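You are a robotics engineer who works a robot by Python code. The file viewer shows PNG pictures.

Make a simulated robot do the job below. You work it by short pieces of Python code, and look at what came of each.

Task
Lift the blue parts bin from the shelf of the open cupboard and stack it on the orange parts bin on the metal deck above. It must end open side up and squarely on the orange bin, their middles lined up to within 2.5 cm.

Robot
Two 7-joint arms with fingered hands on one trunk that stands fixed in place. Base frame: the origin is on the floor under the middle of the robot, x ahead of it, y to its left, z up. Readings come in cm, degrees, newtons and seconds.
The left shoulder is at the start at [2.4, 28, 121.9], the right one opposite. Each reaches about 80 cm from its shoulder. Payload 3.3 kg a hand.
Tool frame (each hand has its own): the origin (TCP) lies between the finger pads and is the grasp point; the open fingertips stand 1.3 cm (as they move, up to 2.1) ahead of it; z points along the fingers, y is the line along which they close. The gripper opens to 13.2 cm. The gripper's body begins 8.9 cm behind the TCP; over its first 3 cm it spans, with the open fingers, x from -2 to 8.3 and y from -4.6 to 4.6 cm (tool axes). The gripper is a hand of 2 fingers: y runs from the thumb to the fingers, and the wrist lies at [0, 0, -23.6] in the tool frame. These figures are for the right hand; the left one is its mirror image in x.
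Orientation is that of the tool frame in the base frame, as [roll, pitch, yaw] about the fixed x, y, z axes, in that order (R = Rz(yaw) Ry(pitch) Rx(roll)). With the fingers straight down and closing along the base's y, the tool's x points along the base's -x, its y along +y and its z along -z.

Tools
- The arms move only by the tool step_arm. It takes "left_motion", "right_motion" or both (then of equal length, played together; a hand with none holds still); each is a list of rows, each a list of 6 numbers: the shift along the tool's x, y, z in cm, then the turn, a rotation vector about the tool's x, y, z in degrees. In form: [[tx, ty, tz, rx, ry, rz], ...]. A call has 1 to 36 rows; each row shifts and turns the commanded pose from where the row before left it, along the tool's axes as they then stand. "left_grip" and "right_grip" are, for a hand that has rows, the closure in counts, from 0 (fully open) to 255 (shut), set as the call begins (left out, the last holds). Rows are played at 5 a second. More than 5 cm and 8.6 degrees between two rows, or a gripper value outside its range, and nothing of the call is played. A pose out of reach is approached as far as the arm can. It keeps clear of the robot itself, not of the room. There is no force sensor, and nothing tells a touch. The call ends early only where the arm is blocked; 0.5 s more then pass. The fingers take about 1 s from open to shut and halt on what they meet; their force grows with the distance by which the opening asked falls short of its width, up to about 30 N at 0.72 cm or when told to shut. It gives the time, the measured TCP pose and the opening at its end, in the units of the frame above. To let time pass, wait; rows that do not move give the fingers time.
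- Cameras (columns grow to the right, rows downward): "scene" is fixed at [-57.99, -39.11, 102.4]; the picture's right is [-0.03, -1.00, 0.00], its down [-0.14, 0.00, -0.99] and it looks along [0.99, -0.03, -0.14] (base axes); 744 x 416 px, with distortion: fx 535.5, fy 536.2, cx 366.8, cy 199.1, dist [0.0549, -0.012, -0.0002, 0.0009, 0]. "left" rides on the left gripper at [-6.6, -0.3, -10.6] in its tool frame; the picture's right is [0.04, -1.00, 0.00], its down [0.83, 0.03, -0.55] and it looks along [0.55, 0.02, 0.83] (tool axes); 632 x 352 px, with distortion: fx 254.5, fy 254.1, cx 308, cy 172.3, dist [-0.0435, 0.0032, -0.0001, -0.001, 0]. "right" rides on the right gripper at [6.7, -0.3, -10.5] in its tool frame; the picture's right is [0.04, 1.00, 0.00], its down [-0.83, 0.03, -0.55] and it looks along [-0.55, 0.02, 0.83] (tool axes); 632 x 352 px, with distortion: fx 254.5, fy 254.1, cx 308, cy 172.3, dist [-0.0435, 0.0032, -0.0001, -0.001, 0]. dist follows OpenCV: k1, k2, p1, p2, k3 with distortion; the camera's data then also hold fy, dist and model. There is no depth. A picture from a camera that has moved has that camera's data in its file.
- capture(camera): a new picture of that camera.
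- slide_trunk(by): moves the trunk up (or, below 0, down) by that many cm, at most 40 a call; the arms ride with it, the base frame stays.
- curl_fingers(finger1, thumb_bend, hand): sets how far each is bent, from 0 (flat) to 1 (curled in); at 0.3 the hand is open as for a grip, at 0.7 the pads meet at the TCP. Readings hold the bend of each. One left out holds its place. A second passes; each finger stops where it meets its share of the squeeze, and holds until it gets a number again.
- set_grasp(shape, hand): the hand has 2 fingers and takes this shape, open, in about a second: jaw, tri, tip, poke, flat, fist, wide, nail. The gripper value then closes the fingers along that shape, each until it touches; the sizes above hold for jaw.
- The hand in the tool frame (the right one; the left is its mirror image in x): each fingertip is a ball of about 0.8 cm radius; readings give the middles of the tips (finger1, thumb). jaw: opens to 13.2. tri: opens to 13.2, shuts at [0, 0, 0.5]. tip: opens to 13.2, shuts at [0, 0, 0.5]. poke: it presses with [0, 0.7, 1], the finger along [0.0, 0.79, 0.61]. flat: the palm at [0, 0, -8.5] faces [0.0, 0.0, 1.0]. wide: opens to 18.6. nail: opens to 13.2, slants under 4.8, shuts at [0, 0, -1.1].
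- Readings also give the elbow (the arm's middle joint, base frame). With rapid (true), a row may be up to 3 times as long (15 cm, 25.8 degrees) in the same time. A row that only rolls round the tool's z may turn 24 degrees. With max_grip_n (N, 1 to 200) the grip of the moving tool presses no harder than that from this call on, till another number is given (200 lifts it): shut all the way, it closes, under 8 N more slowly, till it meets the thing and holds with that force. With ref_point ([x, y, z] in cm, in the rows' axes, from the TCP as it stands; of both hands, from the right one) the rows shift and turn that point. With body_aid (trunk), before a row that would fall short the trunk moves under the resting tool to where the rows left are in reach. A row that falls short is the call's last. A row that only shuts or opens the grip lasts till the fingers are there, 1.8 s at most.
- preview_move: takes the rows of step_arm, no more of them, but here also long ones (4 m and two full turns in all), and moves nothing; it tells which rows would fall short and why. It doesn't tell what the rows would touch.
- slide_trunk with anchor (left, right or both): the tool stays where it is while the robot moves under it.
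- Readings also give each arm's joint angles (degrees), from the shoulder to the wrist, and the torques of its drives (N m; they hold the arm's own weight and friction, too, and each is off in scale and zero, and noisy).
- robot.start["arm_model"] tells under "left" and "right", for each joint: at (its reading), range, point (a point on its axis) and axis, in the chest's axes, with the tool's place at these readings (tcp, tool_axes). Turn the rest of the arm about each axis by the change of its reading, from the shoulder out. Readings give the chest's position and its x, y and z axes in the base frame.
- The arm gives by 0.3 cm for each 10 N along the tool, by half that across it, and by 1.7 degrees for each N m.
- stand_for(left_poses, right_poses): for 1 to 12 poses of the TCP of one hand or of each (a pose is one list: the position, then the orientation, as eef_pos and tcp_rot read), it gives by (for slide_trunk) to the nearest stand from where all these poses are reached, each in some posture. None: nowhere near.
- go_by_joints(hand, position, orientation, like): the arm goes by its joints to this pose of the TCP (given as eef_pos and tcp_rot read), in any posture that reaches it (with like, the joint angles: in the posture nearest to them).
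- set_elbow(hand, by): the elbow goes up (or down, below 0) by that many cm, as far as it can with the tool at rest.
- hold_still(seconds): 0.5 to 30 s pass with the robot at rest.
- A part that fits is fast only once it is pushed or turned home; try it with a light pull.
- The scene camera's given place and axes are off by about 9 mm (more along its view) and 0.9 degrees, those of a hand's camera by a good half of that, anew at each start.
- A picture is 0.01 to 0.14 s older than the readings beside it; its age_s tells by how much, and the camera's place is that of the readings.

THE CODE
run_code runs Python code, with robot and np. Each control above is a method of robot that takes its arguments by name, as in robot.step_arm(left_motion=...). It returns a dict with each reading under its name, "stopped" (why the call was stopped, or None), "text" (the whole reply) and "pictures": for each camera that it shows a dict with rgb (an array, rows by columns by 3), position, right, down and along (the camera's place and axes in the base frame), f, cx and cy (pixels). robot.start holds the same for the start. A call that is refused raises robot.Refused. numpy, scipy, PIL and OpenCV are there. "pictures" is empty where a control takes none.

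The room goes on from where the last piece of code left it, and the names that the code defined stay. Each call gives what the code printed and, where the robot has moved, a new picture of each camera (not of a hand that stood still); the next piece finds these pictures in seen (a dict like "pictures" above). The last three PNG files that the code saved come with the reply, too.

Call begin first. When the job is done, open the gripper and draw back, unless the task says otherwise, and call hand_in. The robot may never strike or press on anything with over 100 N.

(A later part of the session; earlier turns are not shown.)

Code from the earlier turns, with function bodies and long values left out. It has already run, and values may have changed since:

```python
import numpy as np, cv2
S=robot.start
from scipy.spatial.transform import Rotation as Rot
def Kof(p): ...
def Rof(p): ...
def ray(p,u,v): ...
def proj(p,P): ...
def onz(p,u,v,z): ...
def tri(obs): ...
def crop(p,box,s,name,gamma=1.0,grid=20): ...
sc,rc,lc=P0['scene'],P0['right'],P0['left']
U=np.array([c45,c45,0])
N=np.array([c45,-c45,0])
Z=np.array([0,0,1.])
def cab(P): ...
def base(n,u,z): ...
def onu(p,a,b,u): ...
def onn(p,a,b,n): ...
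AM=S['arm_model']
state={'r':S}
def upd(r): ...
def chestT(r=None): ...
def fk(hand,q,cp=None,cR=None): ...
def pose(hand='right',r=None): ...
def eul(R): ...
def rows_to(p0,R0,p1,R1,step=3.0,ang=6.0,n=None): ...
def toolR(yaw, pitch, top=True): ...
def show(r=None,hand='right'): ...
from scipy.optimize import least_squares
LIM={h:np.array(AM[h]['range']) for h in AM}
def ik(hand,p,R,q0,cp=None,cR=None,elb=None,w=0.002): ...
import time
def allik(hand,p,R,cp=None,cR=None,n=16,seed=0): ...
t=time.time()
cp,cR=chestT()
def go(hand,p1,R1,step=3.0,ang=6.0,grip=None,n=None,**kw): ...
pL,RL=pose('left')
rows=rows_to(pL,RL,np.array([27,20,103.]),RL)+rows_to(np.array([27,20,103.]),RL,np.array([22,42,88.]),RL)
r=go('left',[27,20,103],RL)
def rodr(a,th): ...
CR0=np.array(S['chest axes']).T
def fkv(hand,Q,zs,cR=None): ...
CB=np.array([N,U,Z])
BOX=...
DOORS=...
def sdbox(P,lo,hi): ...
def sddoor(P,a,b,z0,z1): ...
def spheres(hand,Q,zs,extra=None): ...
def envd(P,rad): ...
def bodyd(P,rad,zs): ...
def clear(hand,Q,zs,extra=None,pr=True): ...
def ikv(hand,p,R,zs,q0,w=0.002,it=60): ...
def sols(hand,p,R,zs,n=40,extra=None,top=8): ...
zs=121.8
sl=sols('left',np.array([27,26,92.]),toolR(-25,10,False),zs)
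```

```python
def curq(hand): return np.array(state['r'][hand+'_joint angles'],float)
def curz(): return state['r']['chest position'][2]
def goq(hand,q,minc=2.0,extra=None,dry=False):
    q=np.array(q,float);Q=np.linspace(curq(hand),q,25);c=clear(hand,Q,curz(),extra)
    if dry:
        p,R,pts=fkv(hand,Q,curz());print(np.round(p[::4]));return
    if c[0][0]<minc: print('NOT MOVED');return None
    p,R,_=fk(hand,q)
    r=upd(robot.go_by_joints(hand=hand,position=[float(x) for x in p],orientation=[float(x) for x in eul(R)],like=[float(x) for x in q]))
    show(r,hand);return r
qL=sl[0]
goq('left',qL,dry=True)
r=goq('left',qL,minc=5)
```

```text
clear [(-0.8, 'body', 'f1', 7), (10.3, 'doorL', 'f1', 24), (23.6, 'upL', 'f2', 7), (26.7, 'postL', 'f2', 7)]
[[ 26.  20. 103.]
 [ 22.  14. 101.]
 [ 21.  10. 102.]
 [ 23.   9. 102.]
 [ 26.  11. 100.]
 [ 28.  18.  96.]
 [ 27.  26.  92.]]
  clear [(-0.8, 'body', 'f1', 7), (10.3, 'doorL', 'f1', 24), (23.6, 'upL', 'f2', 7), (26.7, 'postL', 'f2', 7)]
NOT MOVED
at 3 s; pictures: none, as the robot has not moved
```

```python
def pathc(hand,W,zs,extra=None,n=14):
    Q=np.vstack([np.linspace(W[i],W[i+1],n) for i in range(len(W)-1)])
    P,rad,nm=spheres(hand,Q,zs,extra);D=envd(P,rad)
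    e=np.min([d.min(1) for d in D.values()],0);b=bodyd(P,rad,zs).min(1)
    return e,b,P
def via(hand,q0,q1,zs,k=1,want=6,wantb=4,extra=None,iters=1500,seed=0):
    rg=np.random.default_rng(seed)
    W=np.linspace(q0,q1,k+2)
    def cost(W):
        e,b,P=pathc(hand,W,zs,extra)
        return (np.maximum(want-e,0)**2).sum()+(np.maximum(wantb-b,0)**2).sum()+0.02*np.linalg.norm(np.diff(W,axis=0),axis=1).sum()+0.05*np.linalg.norm(np.diff(P[:,9],axis=0),axis=1).sum()
    best=cost(W)
    for it in range(iters):
        W2=W.copy();i=rg.integers(1,k+1);W2[i]+=rg.normal(size=7)*rg.choice([2,6,20])*(rg.random(7)<0.6)
        W2[i]=np.clip(W2[i],LIM[hand][:,0]+8,LIM[hand][:,1]-8);c=cost(W2)
        if c<best: best,W=c,W2
    e,b,P=pathc(hand,W,zs,extra);print('via cost',round(best,1),'env',e.min().round(1),'body',b.min().round(1));print(np.round(W));return W
W=via('left',curq('left'),qL,curz(),k=1,want=10,wantb=6,iters=600)
for q in W[1:]:
    r=goq('left',q,minc=4)
    if r is None or r['stopped']: break
```

```text
via cost 6.7 env 10.3 body 7.6
[[ 130.   30. -103.  137.  -70.   28.  -72.]
 [ 104.   78. -113.  105.  -62.   32.    9.]
 [  41.   85. -103.  110.   19.   44.  136.]]
  clear [(7.6, 'body', 'fore1.0', 0), (11.7, 'doorL', 'f2', 20), (23.8, 'upL', 'f2', 8), (28.0, 'postL', 'f2', 7)]
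stopped None t 4.7 tcp [31.25 35.4  93.23] cab [-2.93 47.13 93.23] rot [145.6, -12.0, -17.8] gap 13.21
  q [100.0, 79.7, -107.2, 105.7, -64.3, 31.6, 8.8] elbow cab [-32.37  46.97 121.96] wrist cab [-12.63  57.14 112.28] chest [0.83, 0.08, 121.81] [-50.0, 26.1]
  clear [(10.3, 'doorL', 'f1', 24), (10.8, 'body', 'f2', 24), (28.9, 'upL', 'f1', 15), (34.3, 'wallL', 'f1', 14)]
stopped None t 7.1 tcp [26.87 26.17 92.05] cab [ 0.49 37.5  92.05] rot [-178.3, 80.1, 111.7] gap 13.21
  q [48.1, 85.3, -110.5, 111.2, 20.6, 44.1, 135.7] elbow cab [-36.14  44.06 117.61] wrist cab [-20.57  47.34  96.11] chest [0.87, 0.19, 121.81] [-50.0, 26.1]
at 7 s; pictures: scene, left
```

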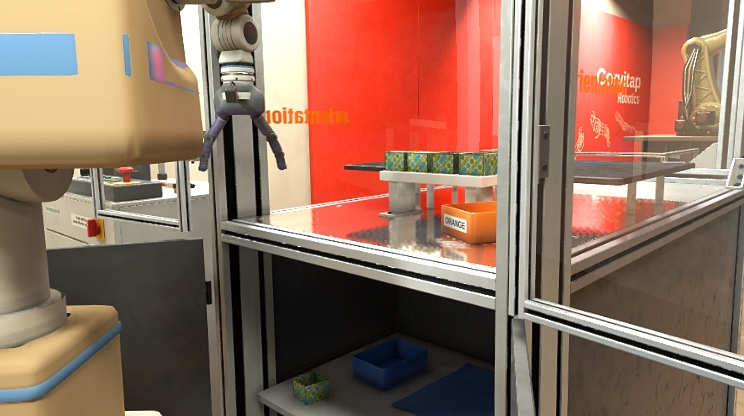

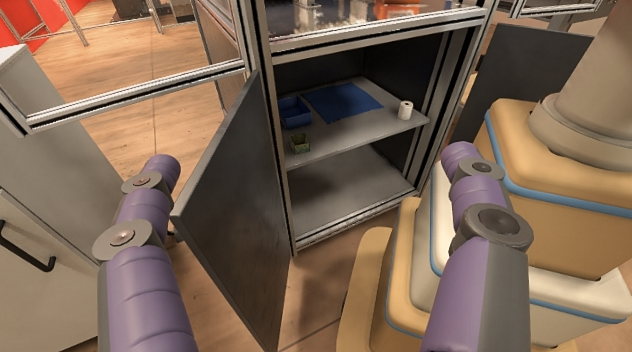

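```python
PL1=seen['left']
crop(PL1,(240,0,520,200),5,'a.png',0.6)
pL,RL=pose('left');wr=pL-23.6*RL[:,2]
R1=toolR(-30,-22,False)
r=go('left',wr+np.array([-2,-4,4.])+23.6*R1[:,2],R1)
PL2=robot.capture(camera='left')['pictures']['left']
crop(PL2,(150,0,550,260),3.6,'b.png',0.9)
```

```text
stopped None t 9.4 tcp [ 22.7   22.8  108.69] cab [ -0.07  32.17 108.69] rot [0.5, 67.9, -74.6] gap 13.21
  q [40.9, 86.8, -108.4, 125.2, 47.1, 59.6, 147.7] elbow cab [-36.88  43.25 117.85] wrist cab [-18.98  43.15  99.81] chest [0.87, 0.17, 121.8] [-50.0, 26.1]
at 9 s; pictures: scene, left, a.png, b.png
```

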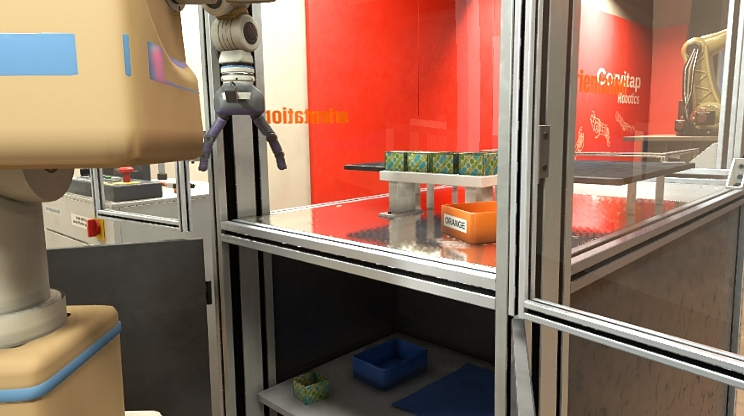

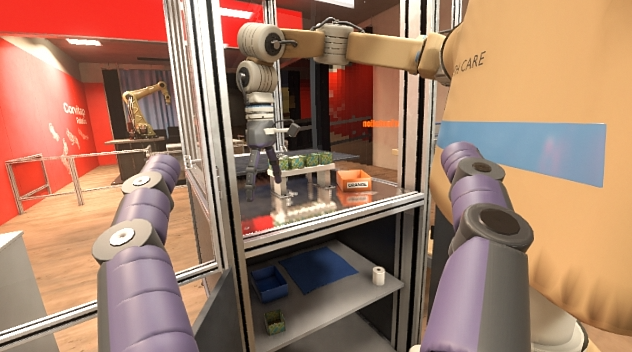

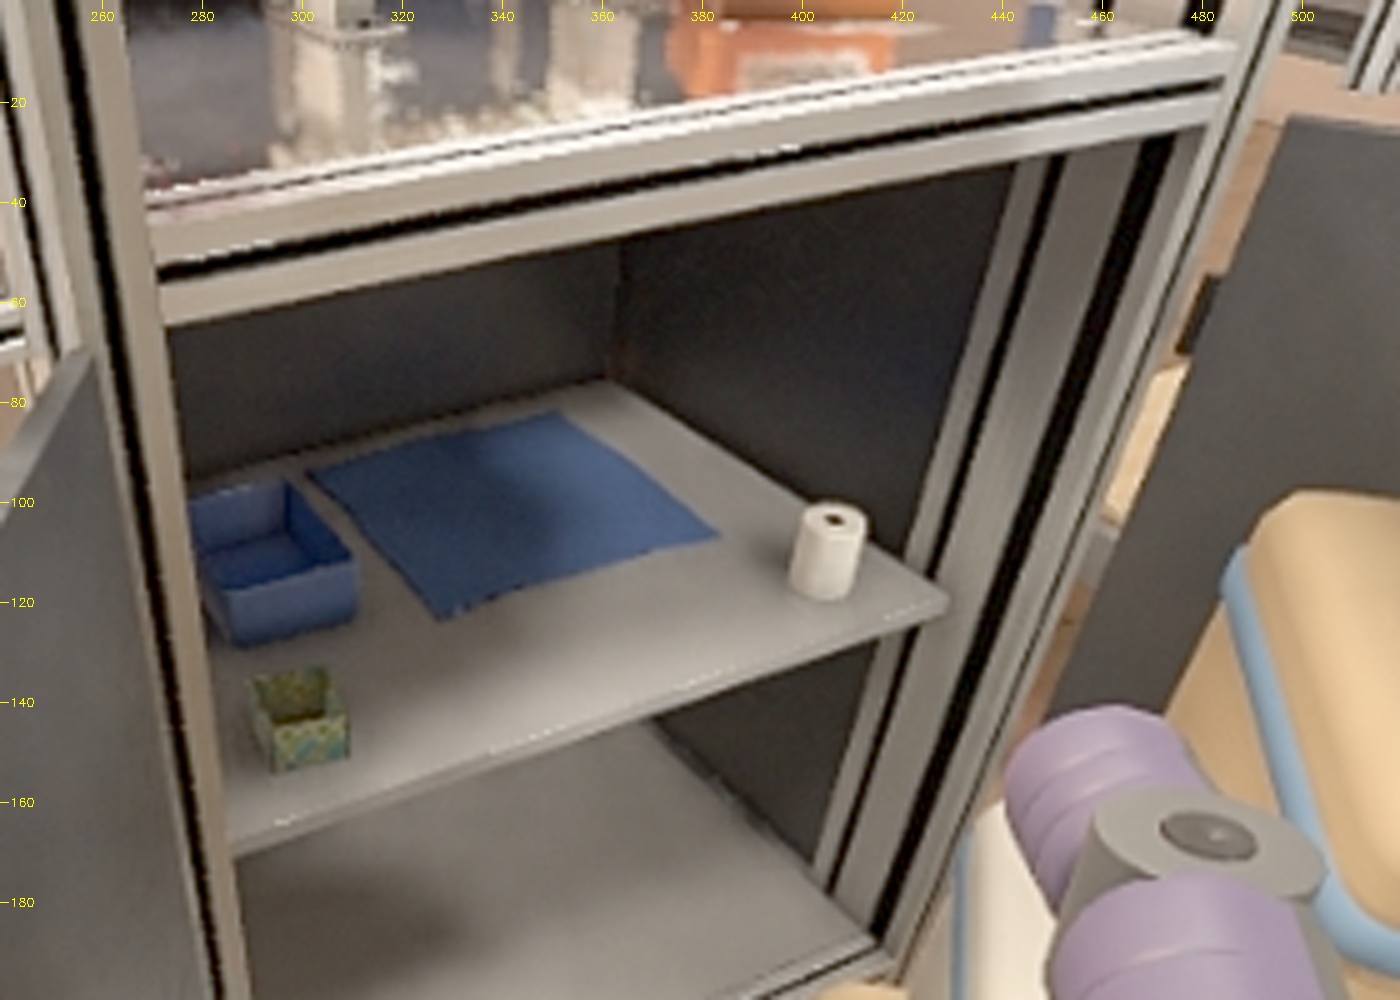

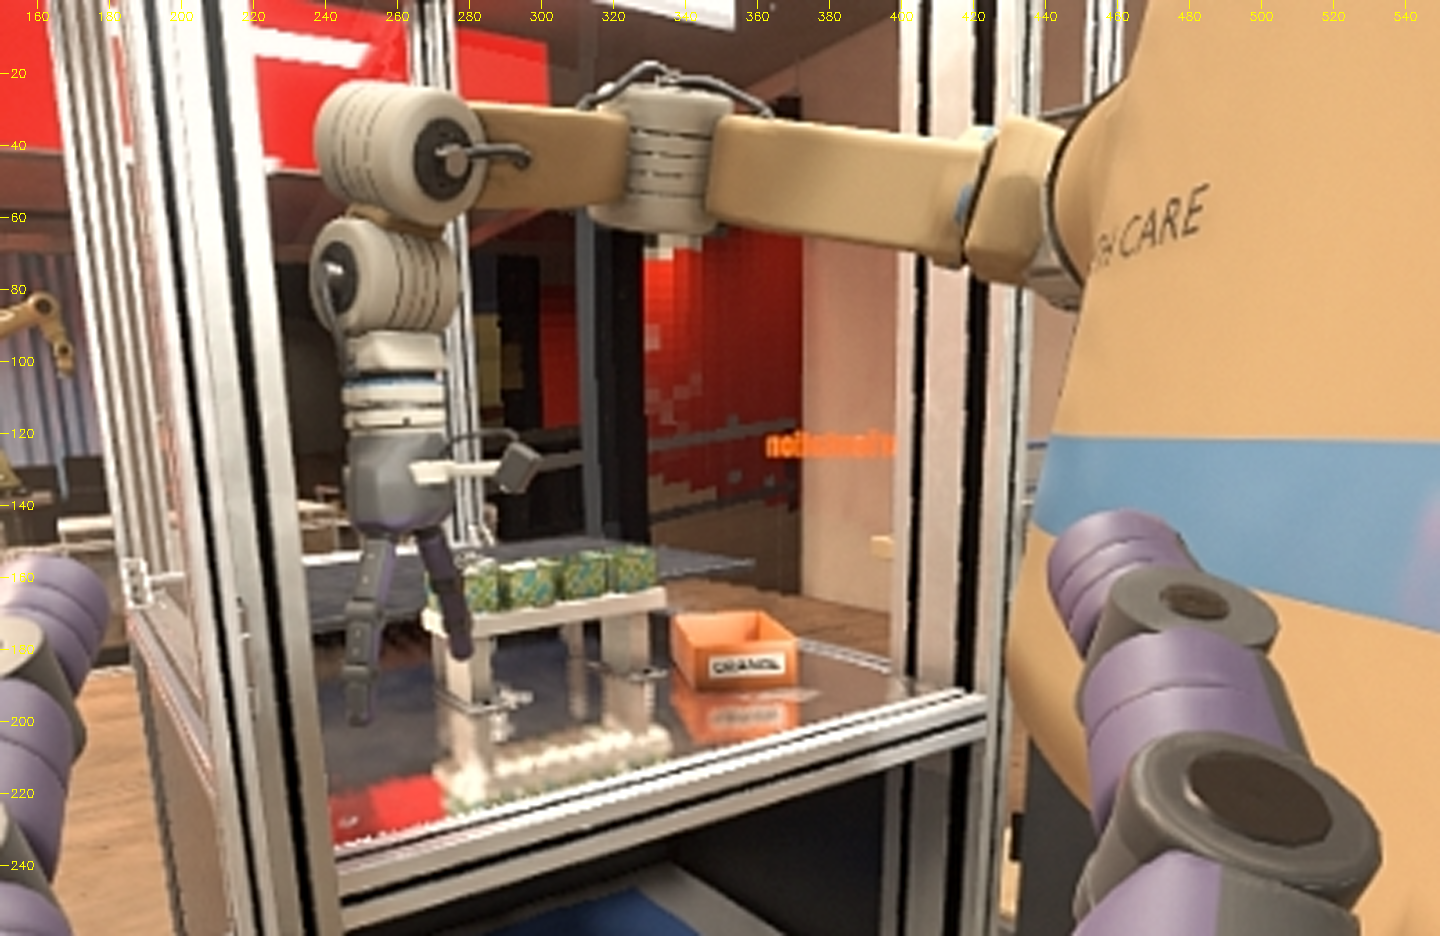

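```python
def T(name,*obs):
    P,e=tri(list(obs));print(name,cab(P),e);return P
T('blue tFL',(sc,353,355),(PL1,285,118));T('blue tFR',(sc,384,369),(PL1,311,112));T('blue tBR',(sc,427,348),(PL1,297,96))
T('blue bFL',(sc,353,376),(PL1,288,128.5));T('blue bFR',(sc,384,391),(PL1,311,123))
T('green bFL',(sc,293,395),(PL1,294,154));T('green bFR',(sc,306,404),(PL1,309,151));T('green tBR',(sc,328,378),(PL1,305,133))
T('cloth',(sc,391,404),(PL1,328,124))
T('or tFL',(sc,441,205),(PL2,344,179));T('or tFR',(sc,472,212),(PL2,371,177));T('or bFR',(sc,473,244),(PL2,370,188));T('or bFL',(sc,441,233),(PL2,344,191))
T('stand L',(sc,380,171),(PL2,273,173));T('stand R',(sc,482,177),(PL2,334,163))
T('shelf R',(lc,502,97),(PL1,429,119));T('rail R',(lc,595,189),(PL1,486,9),(PL2,423,193));T('roll',(lc,504,66),(PL1,404,118))
print(cab(onz(PL2,337,171,89.5)),cab(onz(PL2,360,170,89.5)))
```

```text
blue tFL [70.77 15.43 50.06] [0.36, 0.36]
blue tFR [69.94  5.12 50.22] [0.26, 0.26]
blue tBR [84.59  4.63 50.41] [0.09, 0.09]
blue bFL [70.23 14.86 45.44] [0.44, 0.44]
blue bFR [70.08  5.19 45.18] [0.32, 0.32]
green bFL [55.61 18.6  44.99] [0.36, 0.36]
green bFR [54.77 13.36 45.09] [0.23, 0.23]
green tBR [59.98 12.31 49.16] [0.14, 0.14]
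cloth [66.09 -0.19 45.58] [0.12, 0.12]
or tFL [ 60.82 -15.77  89.55] [0.45, 0.45]
or tFR [ 56.48 -24.63  89.79] [0.41, 0.41]
or bFR [ 56.98 -24.75  85.14] [0.8, 0.8]
or bFL [ 60.96 -15.84  84.86] [0.62, 0.62]
stand L [70.77  7.23 93.38] [0.41, 0.41]
stand R [ 70.02 -17.94  93.9 ] [0.53, 0.53]
shelf R [ 49.26 -34.82  47.03] [0.31, 0.31]
rail R [ 42.58 -35.35  85.35] [0.04, 0.08, 0.11]
roll [ 53.49 -26.07  47.7 ] [0.23, 0.23]
[ 76.41 -23.81  89.5 ] [ 71.68 -32.45  89.5 ]
at 9 s; pictures: none, as the robot has not moved
```

```python
BOX.update({'postR':([42,-47,0],[52,-35.3,220]),'deck':([42,-47,79.8],[150,35,85.3]),'shelf':([49,-38,42],[100,27,45.5]),'stand':([70,-18,83],[82,8,99]),'wallR':([42,-47,0],[150,-37,220])})
for pitch in (30,45):
    print('=== pitch',pitch)
    print('grasp');sols('right',base(76,10,48.5),toolR(0,pitch,True),72,top=4)
    print('place 135');sols('right',base(64,-23,93),toolR(-26,pitch,True),135,top=3)
    print('place 147');sols('right',base(64,-23,93),toolR(-26,pitch,True),147,top=3)
    print('transit');sols('right',base(28,20,60),toolR(60,pitch,True),100,top=3)
```

```text
=== pitch 30
grasp
  q [ 47.  27. -46.  77.  53. -77. 113.] elb [ 44. -12.  55.] mg 31 [(1.8, 'shelf', 'f2', 0), (8.1, 'wallL', 'f2', 0)]
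  q [  71.   39.  -67.   75.  -59.  -74. -131.] elb [ 49. -13.  65.] mg 25 [(1.8, 'shelf', 'f2', 0), (6.9, 'deck', 'upper0.7', 0)]
  q [ 46.  20. -37.  74.  63. -70.  95.] elb [42. -9. 54.] mg 21 [(1.8, 'shelf', 'f2', 0), (8.1, 'wallL', 'f2', 0)]
  q [ 50.  36. -50.  83.  16. -82. 151.] elb [ 47. -15.  57.] mg 21 [(1.8, 'shelf', 'f2', 0), (8.1, 'wallL', 'f2', 0)]
place 135
  q [ -8.   3.  15. 100.  56. -36.  91.] elb [ 22. -21. 106.] mg 26 [(1.4, 'stand', 'f2', 0), (3.7, 'body', 'upper0.7', 0)]
  q [-10.  10.   7.  99.  63. -40.  96.] elb [ 24. -24. 106.] mg 21 [(1.4, 'stand', 'f2', 0), (5.9, 'body', 'upper0.7', 0)]
  q [-11.  21.  -6.  98.  72. -47. 104.] elb [ 27. -27. 108.] mg 12 [(1.4, 'stand', 'f2', 0), (6.2, 'wallR', 'f1', 0)]
place 147
  q [ -3.   8.   8.  64.  48. -20. 121.] elb [ 25. -21. 118.] mg 31 [(1.4, 'stand', 'f2', 0), (5.0, 'body', 'upper0.7', 0)]
  q [  31.   51.  -97.   71.   -4.  -75. -114.] elb [ 43. -26. 129.] mg 40 [(1.4, 'stand', 'f2', 0), (3.6, 'postR', 'upper1.0', 0)]
  q [ -4.  15.  -7.  63.  53. -29. 133.] elb [ 27. -23. 119.] mg 31 [(1.4, 'stand', 'f2', 0), (6.2, 'wallR', 'f1', 0)]
transit
  q [-15.   6. -57. 113.  49. -30.  74.] elb [ 17. -23.  72.] mg 29 [(-0.9, 'body', 'fore0.7', 0), (10.1, 'postL', 'f1', 0)]
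  q [ -1.  12. -74. 111.  64. -35.  81.] elb [ 24. -21.  71.] mg 20 [(-0.5, 'body', 'fore0.7', 0), (10.1, 'postL', 'f1', 0)]
  q [-29.  -9. -37. 114.  26. -25.  64.] elb [  9. -22.  74.] mg 14 [(-2.2, 'body', 'upper0.7', 0), (10.1, 'postL', 'f1', 0)]
=== pitch 45
grasp
  q [ 52.  19. -28.  70.  49. -85.  98.] elb [44. -8. 56.] mg 30 [(1.6, 'shelf', 'f2', 0), (8.1, 'wallL', 'f2', 0)]
  q [ 49.  24. -26.  75.  23. -88. 123.] elb [ 45. -10.  56.] mg 27 [(1.6, 'shelf', 'f1', 0), (8.1, 'wallL', 'f2', 0)]
  q [ 49.  25. -24.  76.  10. -88. 134.] elb [ 45. -11.  56.] mg 27 [(1.6, 'shelf', 'f2', 0), (8.1, 'wallL', 'f2', 0)]
  q [ 54.  13. -22.  64.  66. -78.  78.] elb [43. -5. 57.] mg 18 [(1.6, 'shelf', 'f2', 0), (8.1, 'wallL', 'f2', 0)]
place 135
  q [-18.  43.  -7. 107.  40. -78. 145.] elb [ 32. -35. 114.] mg 27 [(1.4, 'stand', 'f2', 0), (2.7, 'postR', 'fore0.3', 0)]
  q [  1.   2.  25. 104.  59. -56.  72.] elb [ 25. -18. 106.] mg 25 [(1.4, 'stand', 'f2', 0), (3.6, 'body', 'upper0.7', 0)]
  q [-13.  33.  -5. 104.  60. -74. 117.] elb [ 31. -32. 111.] mg 24 [(1.4, 'stand', 'f2', 0), (5.3, 'postR', 'fore0.3', 0)]
place 147
  q [ -5.   9.  17.  78.  36. -42. 115.] elb [ 25. -22. 118.] mg 32 [(1.4, 'stand', 'f2', 0), (5.8, 'body', 'upper0.7', 0)]
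  q [ -9.  22.  -1.  78.  36. -50. 137.] elb [ 28. -27. 120.] mg 35 [(1.4, 'stand', 'f2', 0), (6.2, 'wallR', 'f1', 0)]
  q [  42.   59. -100.   79.  -27.  -59.  -97.] elb [ 46. -27. 133.] mg 47 [(1.4, 'stand', 'f2', 0), (2.4, 'postR', 'upper1.0', 0)]
transit
  q [  45.   17.  -87.  117.  -61.  -89. -133.] elb [40. -8. 79.] mg 23 [(-3.5, 'deck', 'upper1.0', 0), (-0.7, 'body', 'fore1.0', 0)]
  q [  40.   14.  -80.  115.  -78.  -91. -123.] elb [38. -8. 78.] mg 6 [(-1.3, 'deck', 'upper1.0', 0), (-0.7, 'body', 'fore1.0', 0)]
  q [  5.   4. -72. 115.  82. -58.  59.] elb [ 23. -16.  71.] mg 2 [(-2.9, 'body', 'fore0.7', 0), (10.2, 'postL', 'f1', 0)]
at 9 s; pictures: none, as the robot has not moved
```

```python
PITCH=32
def bin_extra(pitch=PITCH,back=6.0,below=3.5):
    R=toolR(0,pitch,True);ex=[]
    for a in (-back+1,15-back-1):
        for b in (-4,4):
            for c in (-below+1,5-below-1):
                ex.append((list(R.T@(a*N+b*U+c*Z)),1.3,'bin'))
    return ex
EX=bin_extra()
from scipy.optimize import minimize
def tcost(q,pr=False):
    p,R,pts=fkv('right',q,100.);R=R[0]
    P,rad,nm=spheres('right',q[None],100.,EX)
    dn=(42-(P[0]@N)-rad).min();db=bodyd(P,rad,100.).min()
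    ee=(np.degrees(np.arcsin(-R[2,2]))-PITCH)**2+np.degrees(R[2,1])**2
    mg=np.min(np.minimum(q-LIM['right'][:,0],LIM['right'][:,1]-q))
    if pr: print(np.round(q),'tcp',cab(p[0]),p[0],'yaw',np.degrees(np.arctan2(R[:,2]@U,R[:,2]@N)).round(1),'front',dn.round(1),'body',db.round(1),'ee',ee.round(2))
    return ee+max(0,7-dn)**2+max(0,4-db)**2+max(0,20-mg)**2*0.1+0.02*(p[0,2]-62)**2
res=minimize(tcost,np.array([-15,6,-57,113,49,-30,74.]),method='Powell',options={'maxfev':4000})
res=minimize(tcost,res.x,method='BFGS',options={'maxiter':100})
tcost(res.x,True);qT=res.x
```

```text
[-25.  16. -45. 115.  26. -25.  85.] tcp [27.15 14.59 55.67] [29.51 -8.88 55.67] yaw 68.9 front 6.8 body 2.7 ee 0.0
at 9 s; pictures: none, as the robot has not moved
```

```python
p0,R0=pose()
r=go('right',base(35,13,96),R0,step=2)
clear('right',curq('right'),curz())
W=via('right',curq('right'),qT,curz(),k=3,want=6,wantb=3,iters=2500)
for i in range(len(W)-1): clear('right',np.linspace(W[i],W[i+1],20),curz())
p,R,pts=fkv('right',W,curz());print(p@CB.T);print(pts[:,3]@CB.T);print(pts[:,5]@CB.T)
```

```text
stopped None t 11.6 tcp [ 33.79 -15.67  96.17] cab [34.97 12.81 96.17] rot [180.0, -0.1, 180.0] gap 13.19
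  q [115.6, 18.8, -110.7, 115.3, -68.9, 15.7, 95.3] elbow cab [ 45.31  -4.54 132.66] wrist cab [ 35.    12.84 119.77] chest [0.79, 0.2, 121.92] [-50.0, 26.1]
  clear [(9.1, 'postL', 'fore1.0', 0), (9.7, 'deck', 'f2', 0), (10.0, 'body', 'upper0.7', 0), (10.5, 'wallL', 'fore1.0', 0)]
via cost 5.9 env 6.1 body 2.7
[[ 116.   19. -111.  115.  -69.   16.   95.]
 [  84.   38. -103.  112.  -46.    5.   94.]
 [  50.   44.  -90.  109.  -22.   -4.   91.]
 [  -0.   34.  -62.  108.    9.  -17.   87.]
 [ -25.   16.  -45.  115.   26.  -25.   85.]]
  clear [(7.1, 'deck', 'f2', 6), (8.9, 'postL', 'fore1.0', 5), (9.8, 'body', 'cam', 10), (10.3, 'wallL', 'fore1.0', 4)]
  clear [(6.8, 'deck', 'fore1.0', 19), (9.9, 'body', 'cam', 8), (10.2, 'postL', 'h2', 0), (10.4, 'doorL', 'f1', 19)]
  clear [(5.4, 'body', 'h1', 19), (6.1, 'postR', 'upper1.0', 15), (6.6, 'deck', 'fore1.0', 2), (7.5, 'wallR', 'upper1.0', 16)]
  clear [(2.7, 'body', 'h1', 19), (6.7, 'postR', 'upper1.0', 0), (7.2, 'deck', 'f1', 19), (7.8, 'wallR', 'upper1.0', 0)]
[[34.95 12.54 96.31]
 [28.83 16.13 87.35]
 [24.52 18.59 82.39]
 [24.11 18.58 77.73]
 [27.15 14.59 77.59]]
[[ 44.97  -4.36 132.84]
 [ 49.87 -11.87 118.21]
 [ 46.59 -18.69 106.89]
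 [ 31.98 -27.48  96.31]
 [ 18.49 -30.02  95.43]]
[[ 34.96  12.52 119.95]
 [ 39.66   8.48 106.92]
 [ 36.54   3.45  95.99]
 [ 25.63  -2.61  88.09]
 [ 19.93  -4.11  90.12]]
at 12 s; pictures: scene, right
```

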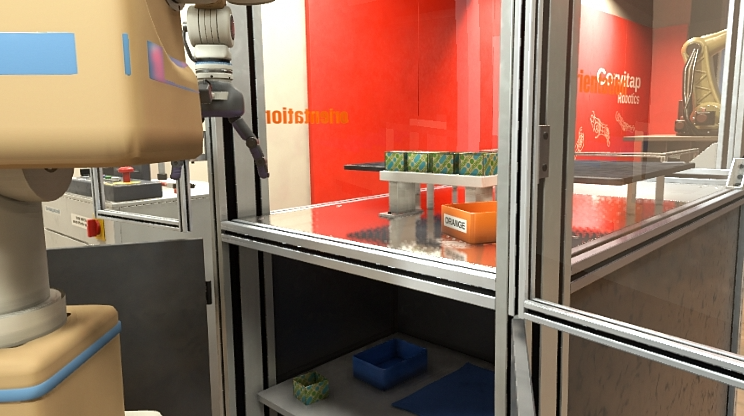

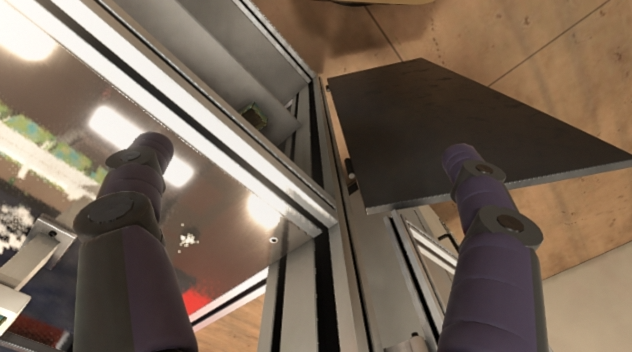

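```python
def spheres(hand,Q,zs,extra=None):
    p,R,pts=fkv(hand,Q,zs);sg=1 if hand=='right' else -1
    L=[];rad=[];nm=[]
    for t in (0.4,0.7,1.0): L.append(pts[:,1]*(1-t)+pts[:,3]*t);rad.append(6.5 if t==1 else 5.5);nm.append('upper%.1f'%t)
    for t in (0.5,1.0): L.append(pts[:,3]*(1-t)+pts[:,4]*t);rad.append(5.5 if t==1 else 4.5);nm.append('fore%.1f'%t)
    L.append(pts[:,5]);rad.append(5.0);nm.append('wrist')
    T=[([0,0,-17],4.0,'h1'),([0,0,-11],4.6,'h2'),([sg*6.7,0,-11.5],2.8,'cam'),([0,7.4,0.5],1,'f1'),([0,-7.4,0.5],1,'f2'),([0,6.5,-4],1.6,'f1b'),([0,-6.5,-4],1.6,'f2b')]
    for v,r_,n_ in T+(extra or []): L.append(p+R@np.array(v,float));rad.append(r_);nm.append(n_)
    return np.stack(L,1),np.array(rad),nm
for i in range(len(W)-1): clear('right',np.linspace(W[i],W[i+1],20),curz())
for q in W[1:3]:
    r=goq('right',q,minc=3.5)
    if r is None or r['stopped']: break
crop(robot.capture(camera='left')['pictures']['left'],(150,0,550,352),2.5,'b.png',0.9)
```

```text
clear [(7.1, 'deck', 'f2', 6), (9.1, 'postL', 'wrist', 5), (9.8, 'body', 'cam', 10), (10.5, 'wallL', 'wrist', 4)]
  clear [(7.0, 'deck', 'wrist', 19), (9.9, 'body', 'cam', 8), (10.1, 'postR', 'upper1.0', 19), (10.2, 'postL', 'h2', 0)]
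  clear [(5.6, 'postR', 'upper1.0', 15), (5.7, 'body', 'h1', 19), (6.0, 'deck', 'fore1.0', 8), (7.0, 'wallR', 'upper1.0', 16)]
  clear [(2.0, 'body', 'fore1.0', 19), (6.2, 'postR', 'upper1.0', 0), (7.2, 'deck', 'f1', 19), (7.3, 'wallR', 'upper1.0', 0)]
  clear [(7.1, 'deck', 'f2', 8), (9.1, 'postL', 'wrist', 6), (9.8, 'body', 'cam', 13), (10.5, 'wallL', 'wrist', 5)]
stopped None t 13.2 tcp [31.69 -8.77 87.42] cab [28.61 16.21 87.42] rot [150.6, -17.6, 161.8] gap 13.2
  q [82.5, 37.9, -100.0, 112.5, -48.2, 3.6, 94.4] elbow cab [ 50.16 -12.17 117.7 ] wrist cab [ 39.38   8.67 107.02] chest [0.78, 0.15, 121.88] [-50.0, 26.1]
  clear [(7.0, 'deck', 'wrist', 24), (9.7, 'body', 'cam', 8), (10.1, 'postR', 'upper1.0', 24), (10.4, 'doorL', 'f1', 24)]
stopped None t 14.7 tcp [30.3  -3.89 82.41] cab [24.18 18.67 82.41] rot [134.4, -34.4, 144.6] gap 13.2
  q [48.0, 43.9, -86.6, 109.9, -24.4, -4.8, 90.1] elbow cab [ 46.27 -18.88 106.43] wrist cab [36.19  3.61 96.03] chest [0.72, -0.05, 121.86] [-50.0, 26.1]
at 15 s; pictures: scene, right, b.png
```

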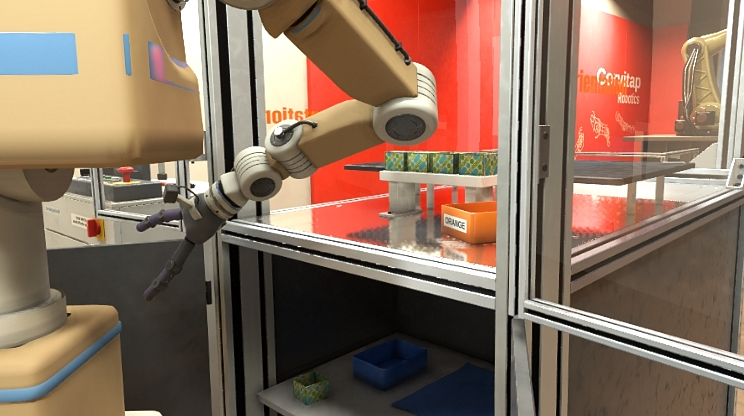

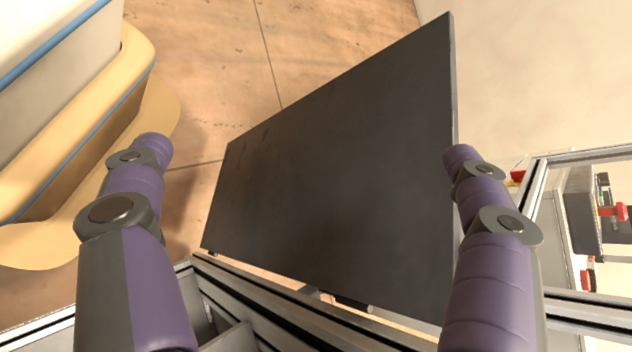

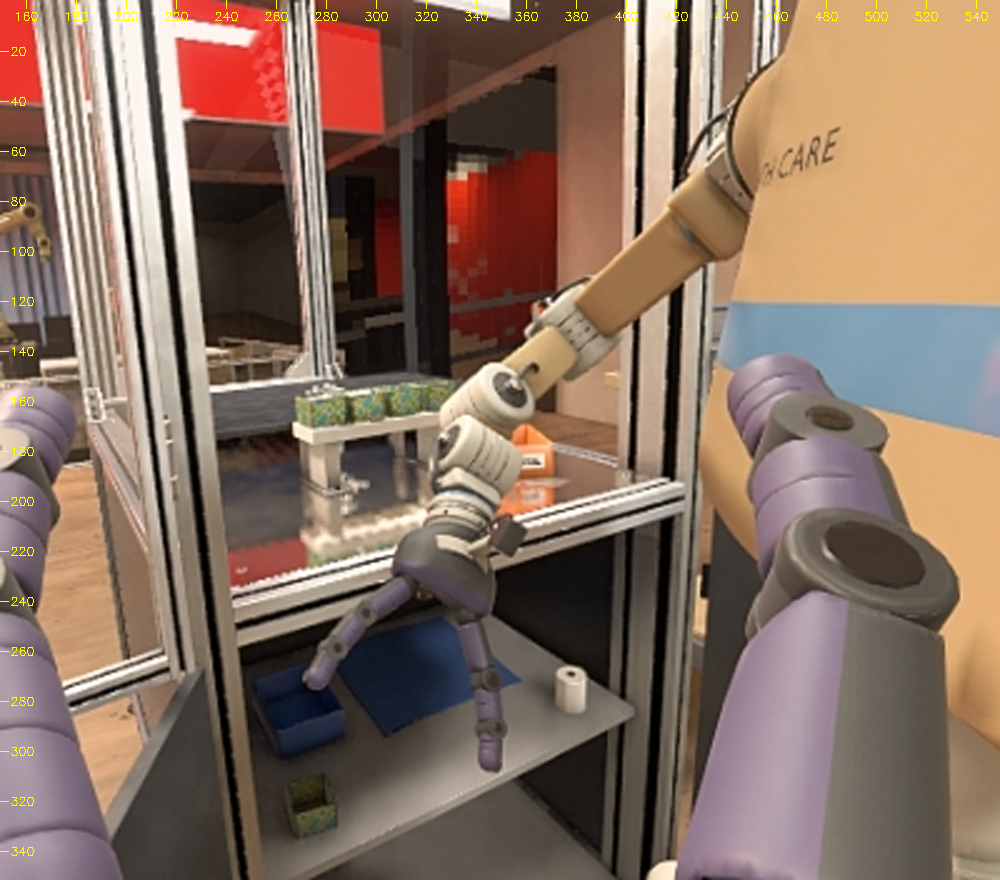

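```python
r=upd(robot.slide_trunk(by=10));show(r)
for q in W[3:]:
    r=goq('right',q,minc=1.5)
    if r is None or r['stopped']: break
crop(robot.capture(camera='left')['pictures']['left'],(150,0,550,352),2.5,'b.png',0.9)
```

```text
stopped None t 16.4 tcp [30.5  -3.99 92.23] cab [24.39 18.75 92.23] rot [134.4, -34.4, 144.6] gap 13.2
  q [30.4, 39.8, -60.1, 108.0, -42.3, -7.6, 82.9] elbow cab [ 42.48 -20.54 111.64] wrist cab [ 36.4    3.68 105.85] chest [0.24, 0.09, 131.79] [-60.0, 16.1]
  clear [(5.5, 'postR', 'upper1.0', 17), (5.7, 'body', 'h1', 24), (7.0, 'wallR', 'upper1.0', 19), (9.9, 'upL', 'f1', 20)]
stopped None t 18.2 tcp [30.24 -3.86 88.04] cab [24.11 18.65 88.04] rot [142.2, -57.1, 91.6] gap 13.2
  q [0.0, 34.2, -63.7, 108.8, 10.8, -16.7, 86.5] elbow cab [ 32.07 -27.56 106.29] wrist cab [25.55 -2.61 98.17] chest [0.31, 0.07, 131.73] [-60.0, 16.1]
  clear [(2.0, 'body', 'fore1.0', 24), (6.0, 'postR', 'upper1.0', 0), (7.0, 'deck', 'f1', 24), (7.1, 'wallR', 'upper1.0', 0)]
stopped None t 19.5 tcp [29.6  -8.83 87.98] cab [27.17 14.69 87.98] rot [179.0, -59.0, 25.0] gap 13.2
  q [-25.0, 17.0, -45.7, 115.1, 26.4, -24.1, 84.4] elbow cab [ 18.59 -30.53 105.11] wrist cab [ 19.87  -4.18 100.13] chest [0.25, 0.27, 131.71] [-60.0, 16.1]
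at 19 s; pictures: scene, right, left, b.png
```

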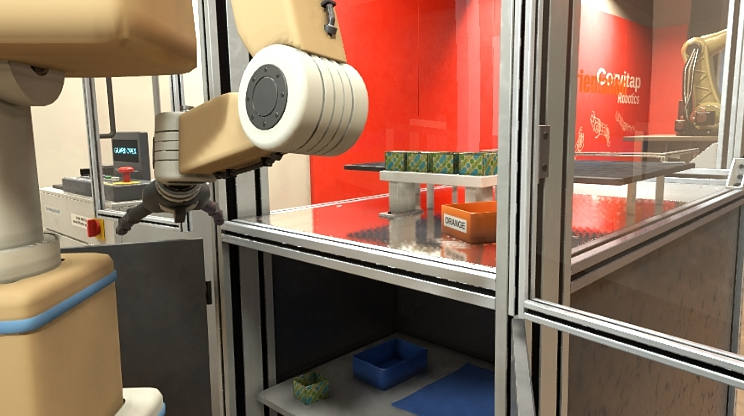

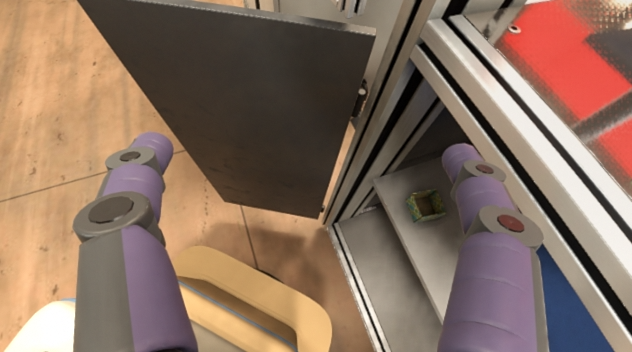

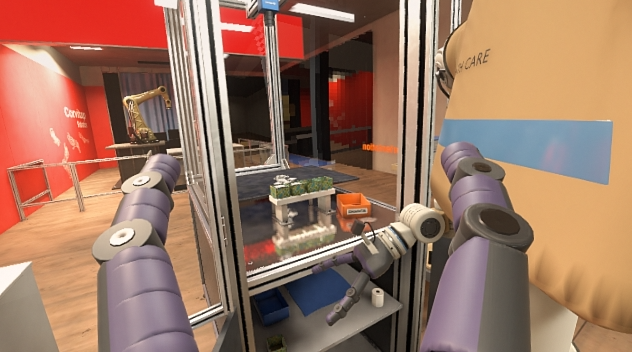

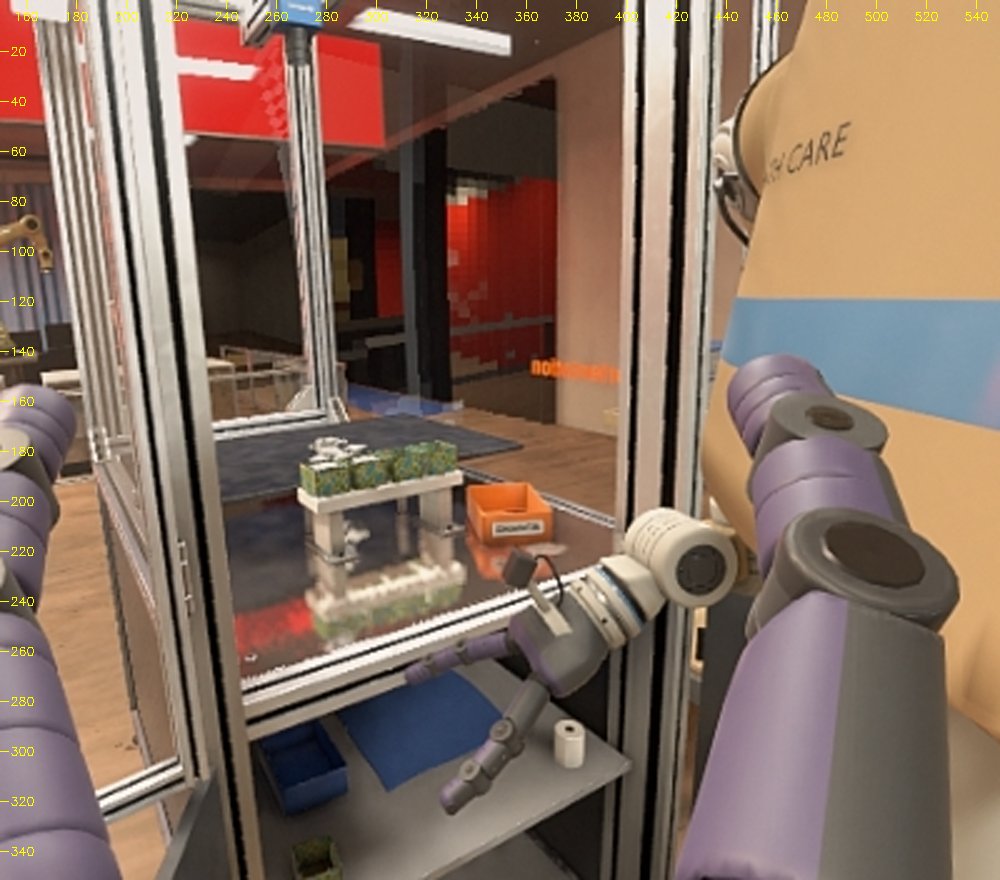

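```python
def simpath(way,q0,zs,extra=None,hand='right',n=8):
    # way: list of (pos,R[,zs]) ; first is the start
    q=np.array(q0,float)
    for i in range(len(way)-1):
        (pa,Ra),(pb,Rb)=way[i][:2],way[i+1][:2];rv=Rot.from_matrix(Ra.T@Rb).as_rotvec();Q=[];em=0
        za=way[i][2] if len(way[i])>2 else zs;zb=way[i+1][2] if len(way[i+1])>2 else zs;ZS=[]
        for t in np.linspace(0,1,n+1)[1:]:
            z_=za+(zb-za)*t
            q,e,pts=ikv(hand,pa+(pb-pa)*t,Ra@Rot.from_rotvec(rv*t).as_matrix(),z_,q);Q.append(q);em=max(em,e);ZS.append(z_)
        print(i,'err',round(em,2),'q',np.round(q),'elbow',np.round(cab(pts[3])));clear(hand,np.array(Q),np.array(ZS),extra)
    return q
r=upd(robot.slide_trunk(by=14));show(r)
way=[pose(),(base(40,9,103),toolR(40,32)),(base(50,-4,103),toolR(7,32)),(base(56,-18.5,102),toolR(-26,32))]
simpath(way,curq('right'),curz())
rows=sum([rows_to(*way[i],*way[i+1]) for i in range(3)],[])
print(len(rows),robot.preview_move(right_motion=rows)['text'])
```

```text
stopped None t 21.7 tcp [ 29.56  -8.6  101.77] cab [ 26.98  14.82 101.77] rot [178.8, -58.9, 25.1] gap 13.2
  q [-32.8, 7.3, -32.1, 115.3, 12.9, -22.6, 78.1] elbow cab [ 13.02 -29.7  120.14] wrist cab [ 19.64  -4.01 113.96] chest [0.04, 0.23, 145.65] [-74.0, 2.1]
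0 err 0.0 q [-31.  -3. -22. 118.  29. -25.  77.] elbow [ 11. -26. 120.]
  clear [(0.1, 'body', 'fore1.0', 7), (10.9, 'postL', 'f2', 7), (12.2, 'wallL', 'f2', 7), (13.1, 'upL', 'f2', 7)]
1 err 0.0 q [-26. -10.  -8. 117.  46. -24.  79.] elbow [ 10. -22. 119.]
  clear [(-1.4, 'body', 'upper0.7', 7), (11.3, 'postL', 'f2', 0), (12.7, 'wallL', 'f2', 0), (14.0, 'upL', 'f2', 0)]
2 err 0.0 q [-12. -12.  11. 108.  61. -26.  82.] elbow [ 15. -17. 117.]
  clear [(-1.9, 'body', 'upper0.7', 3), (9.0, 'postR', 'f1', 7), (9.7, 'stand', 'f2', 7), (10.7, 'wallR', 'f1', 7)]
17 every row is in reach
right fingertips at the last pose, as now bent (base frame): [[19.6, -55.7, 101.8], [33.7, -50.8, 101.8]]
at 22 s; pictures: scene, right, left
```

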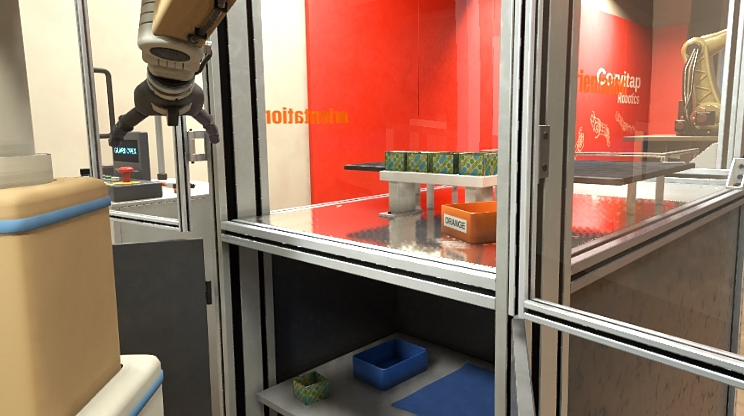

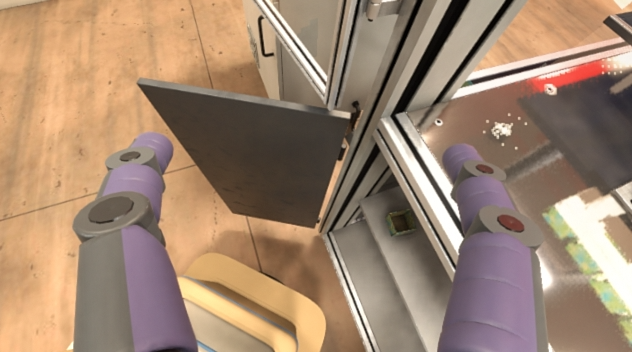

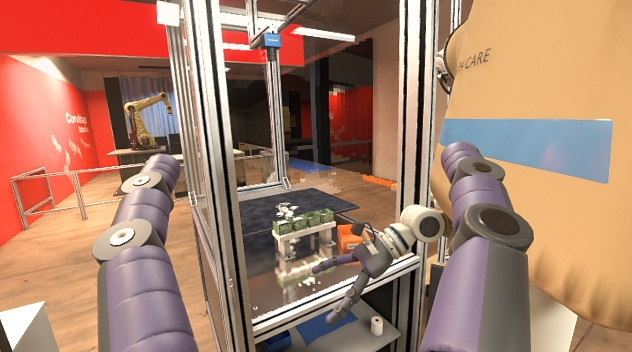

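```python
for w in way[1:]:
    r=go('right',*w,step=2.5,ang=5);c=clear('right',curq('right'),curz())
    if r['stopped'] or min(x[0] for x in c if x[1]!='body')<4: break
```

```text
stopped None t 23.4 tcp [ 34.46 -21.95 103.27] cab [ 39.89   8.85 103.27] rot [-180.0, -58.0, -5.1] gap 13.2
  q [-31.8, -2.7, -21.5, 118.4, 28.8, -25.5, 76.8] elbow cab [ 10.45 -25.84 119.55] wrist cab [ 24.53  -3.99 115.78] chest [0.08, 0.24, 145.65] [-74.0, 2.1]
  clear [(0.2, 'body', 'fore1.0', 0), (11.6, 'postL', 'f2', 0), (12.9, 'wallL', 'f2', 0), (13.7, 'upL', 'f2', 0)]
stopped None t 25.5 tcp [ 32.73 -38.39 102.88] cab [ 50.29  -4.   102.88] rot [-179.7, -57.8, -38.5] gap 13.2
  q [-25.7, -7.4, -9.4, 115.9, 48.0, -25.4, 80.7] elbow cab [ 11.2  -22.43 118.56] wrist cab [ 30.46  -6.39 115.46] chest [0.16, 0.25, 145.71] [-74.0, 2.1]
  clear [(-0.4, 'body', 'upper0.7', 0), (15.6, 'deck', 'f2', 0), (17.9, 'stand', 'f1', 0), (21.1, 'postL', 'f2', 0)]
stopped None t 27.4 tcp [ 26.51 -52.84 101.98] cab [ 56.11 -18.62 101.98] rot [180.0, -58.3, -70.9] gap 13.2
  q [-13.1, -9.4, 8.5, 106.6, 63.3, -26.5, 84.0] elbow cab [ 15.71 -17.76 116.88] wrist cab [ 38.05  -9.85 114.38] chest [0.23, 0.17, 145.86] [-74.0, 2.1]
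  clear [(-0.5, 'body', 'upper0.7', 0), (8.5, 'postR', 'f1', 0), (10.0, 'stand', 'f2', 0), (10.2, 'wallR', 'f1', 0)]
at 27 s; pictures: scene, right
```

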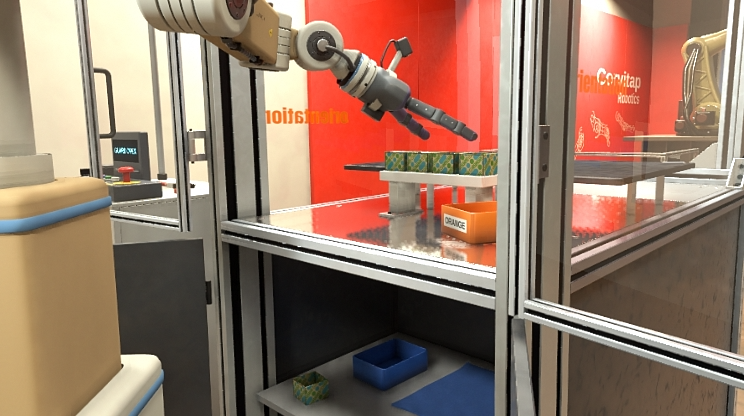

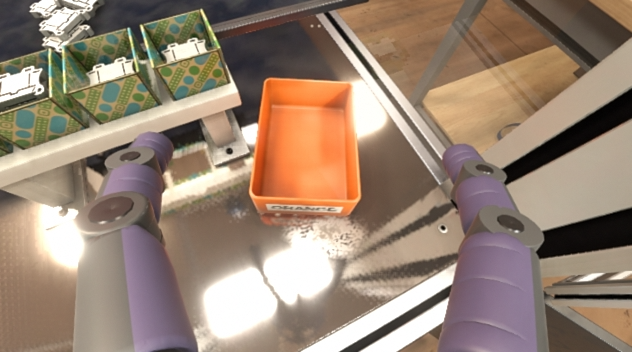

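```python
O1=seen['right'];crop(O1,(190,50,400,240),5.5,'a.png',1.0,10)
r=go('right',base(62,-21.5,103),toolR(-26,42),step=2)
O2=robot.capture(camera='right')['pictures']['right'];crop(O2,(190,50,400,240),5.5,'b.png',1.0,10)
r=go('right',base(57,-19,95),toolR(-26,28),step=2)
O3=robot.capture(camera='right')['pictures']['right'];crop(O3,(180,20,420,230),5,'c.png',1.0,10)
```

```text
stopped None t 28.6 tcp [ 28.9  -58.93 102.95] cab [ 62.11 -21.23 102.95] rot [-180.0, -47.7, -71.1] gap 13.2
  q [-3.2, 0.4, 18.9, 105.3, 62.6, -50.2, 76.1] elbow cab [ 22.78 -18.42 116.53] wrist cab [ 46.43 -13.56 118.83] chest [0.21, 0.11, 145.79] [-74.0, 2.1]
stopped None t 30.1 tcp [ 26.58 -53.48  94.97] cab [ 56.61 -19.02  94.97] rot [-179.9, -62.4, -71.1] gap 13.2
  q [-10.2, -8.8, 12.5, 83.4, 53.8, -12.0, 102.6] elbow cab [ 17.04 -17.24 116.74] wrist cab [ 37.81  -9.86 105.9 ] chest [0.07, 0.14, 145.71] [-74.0, 2.1]
at 30 s; pictures: scene, right, a.png, b.png, c.png
```

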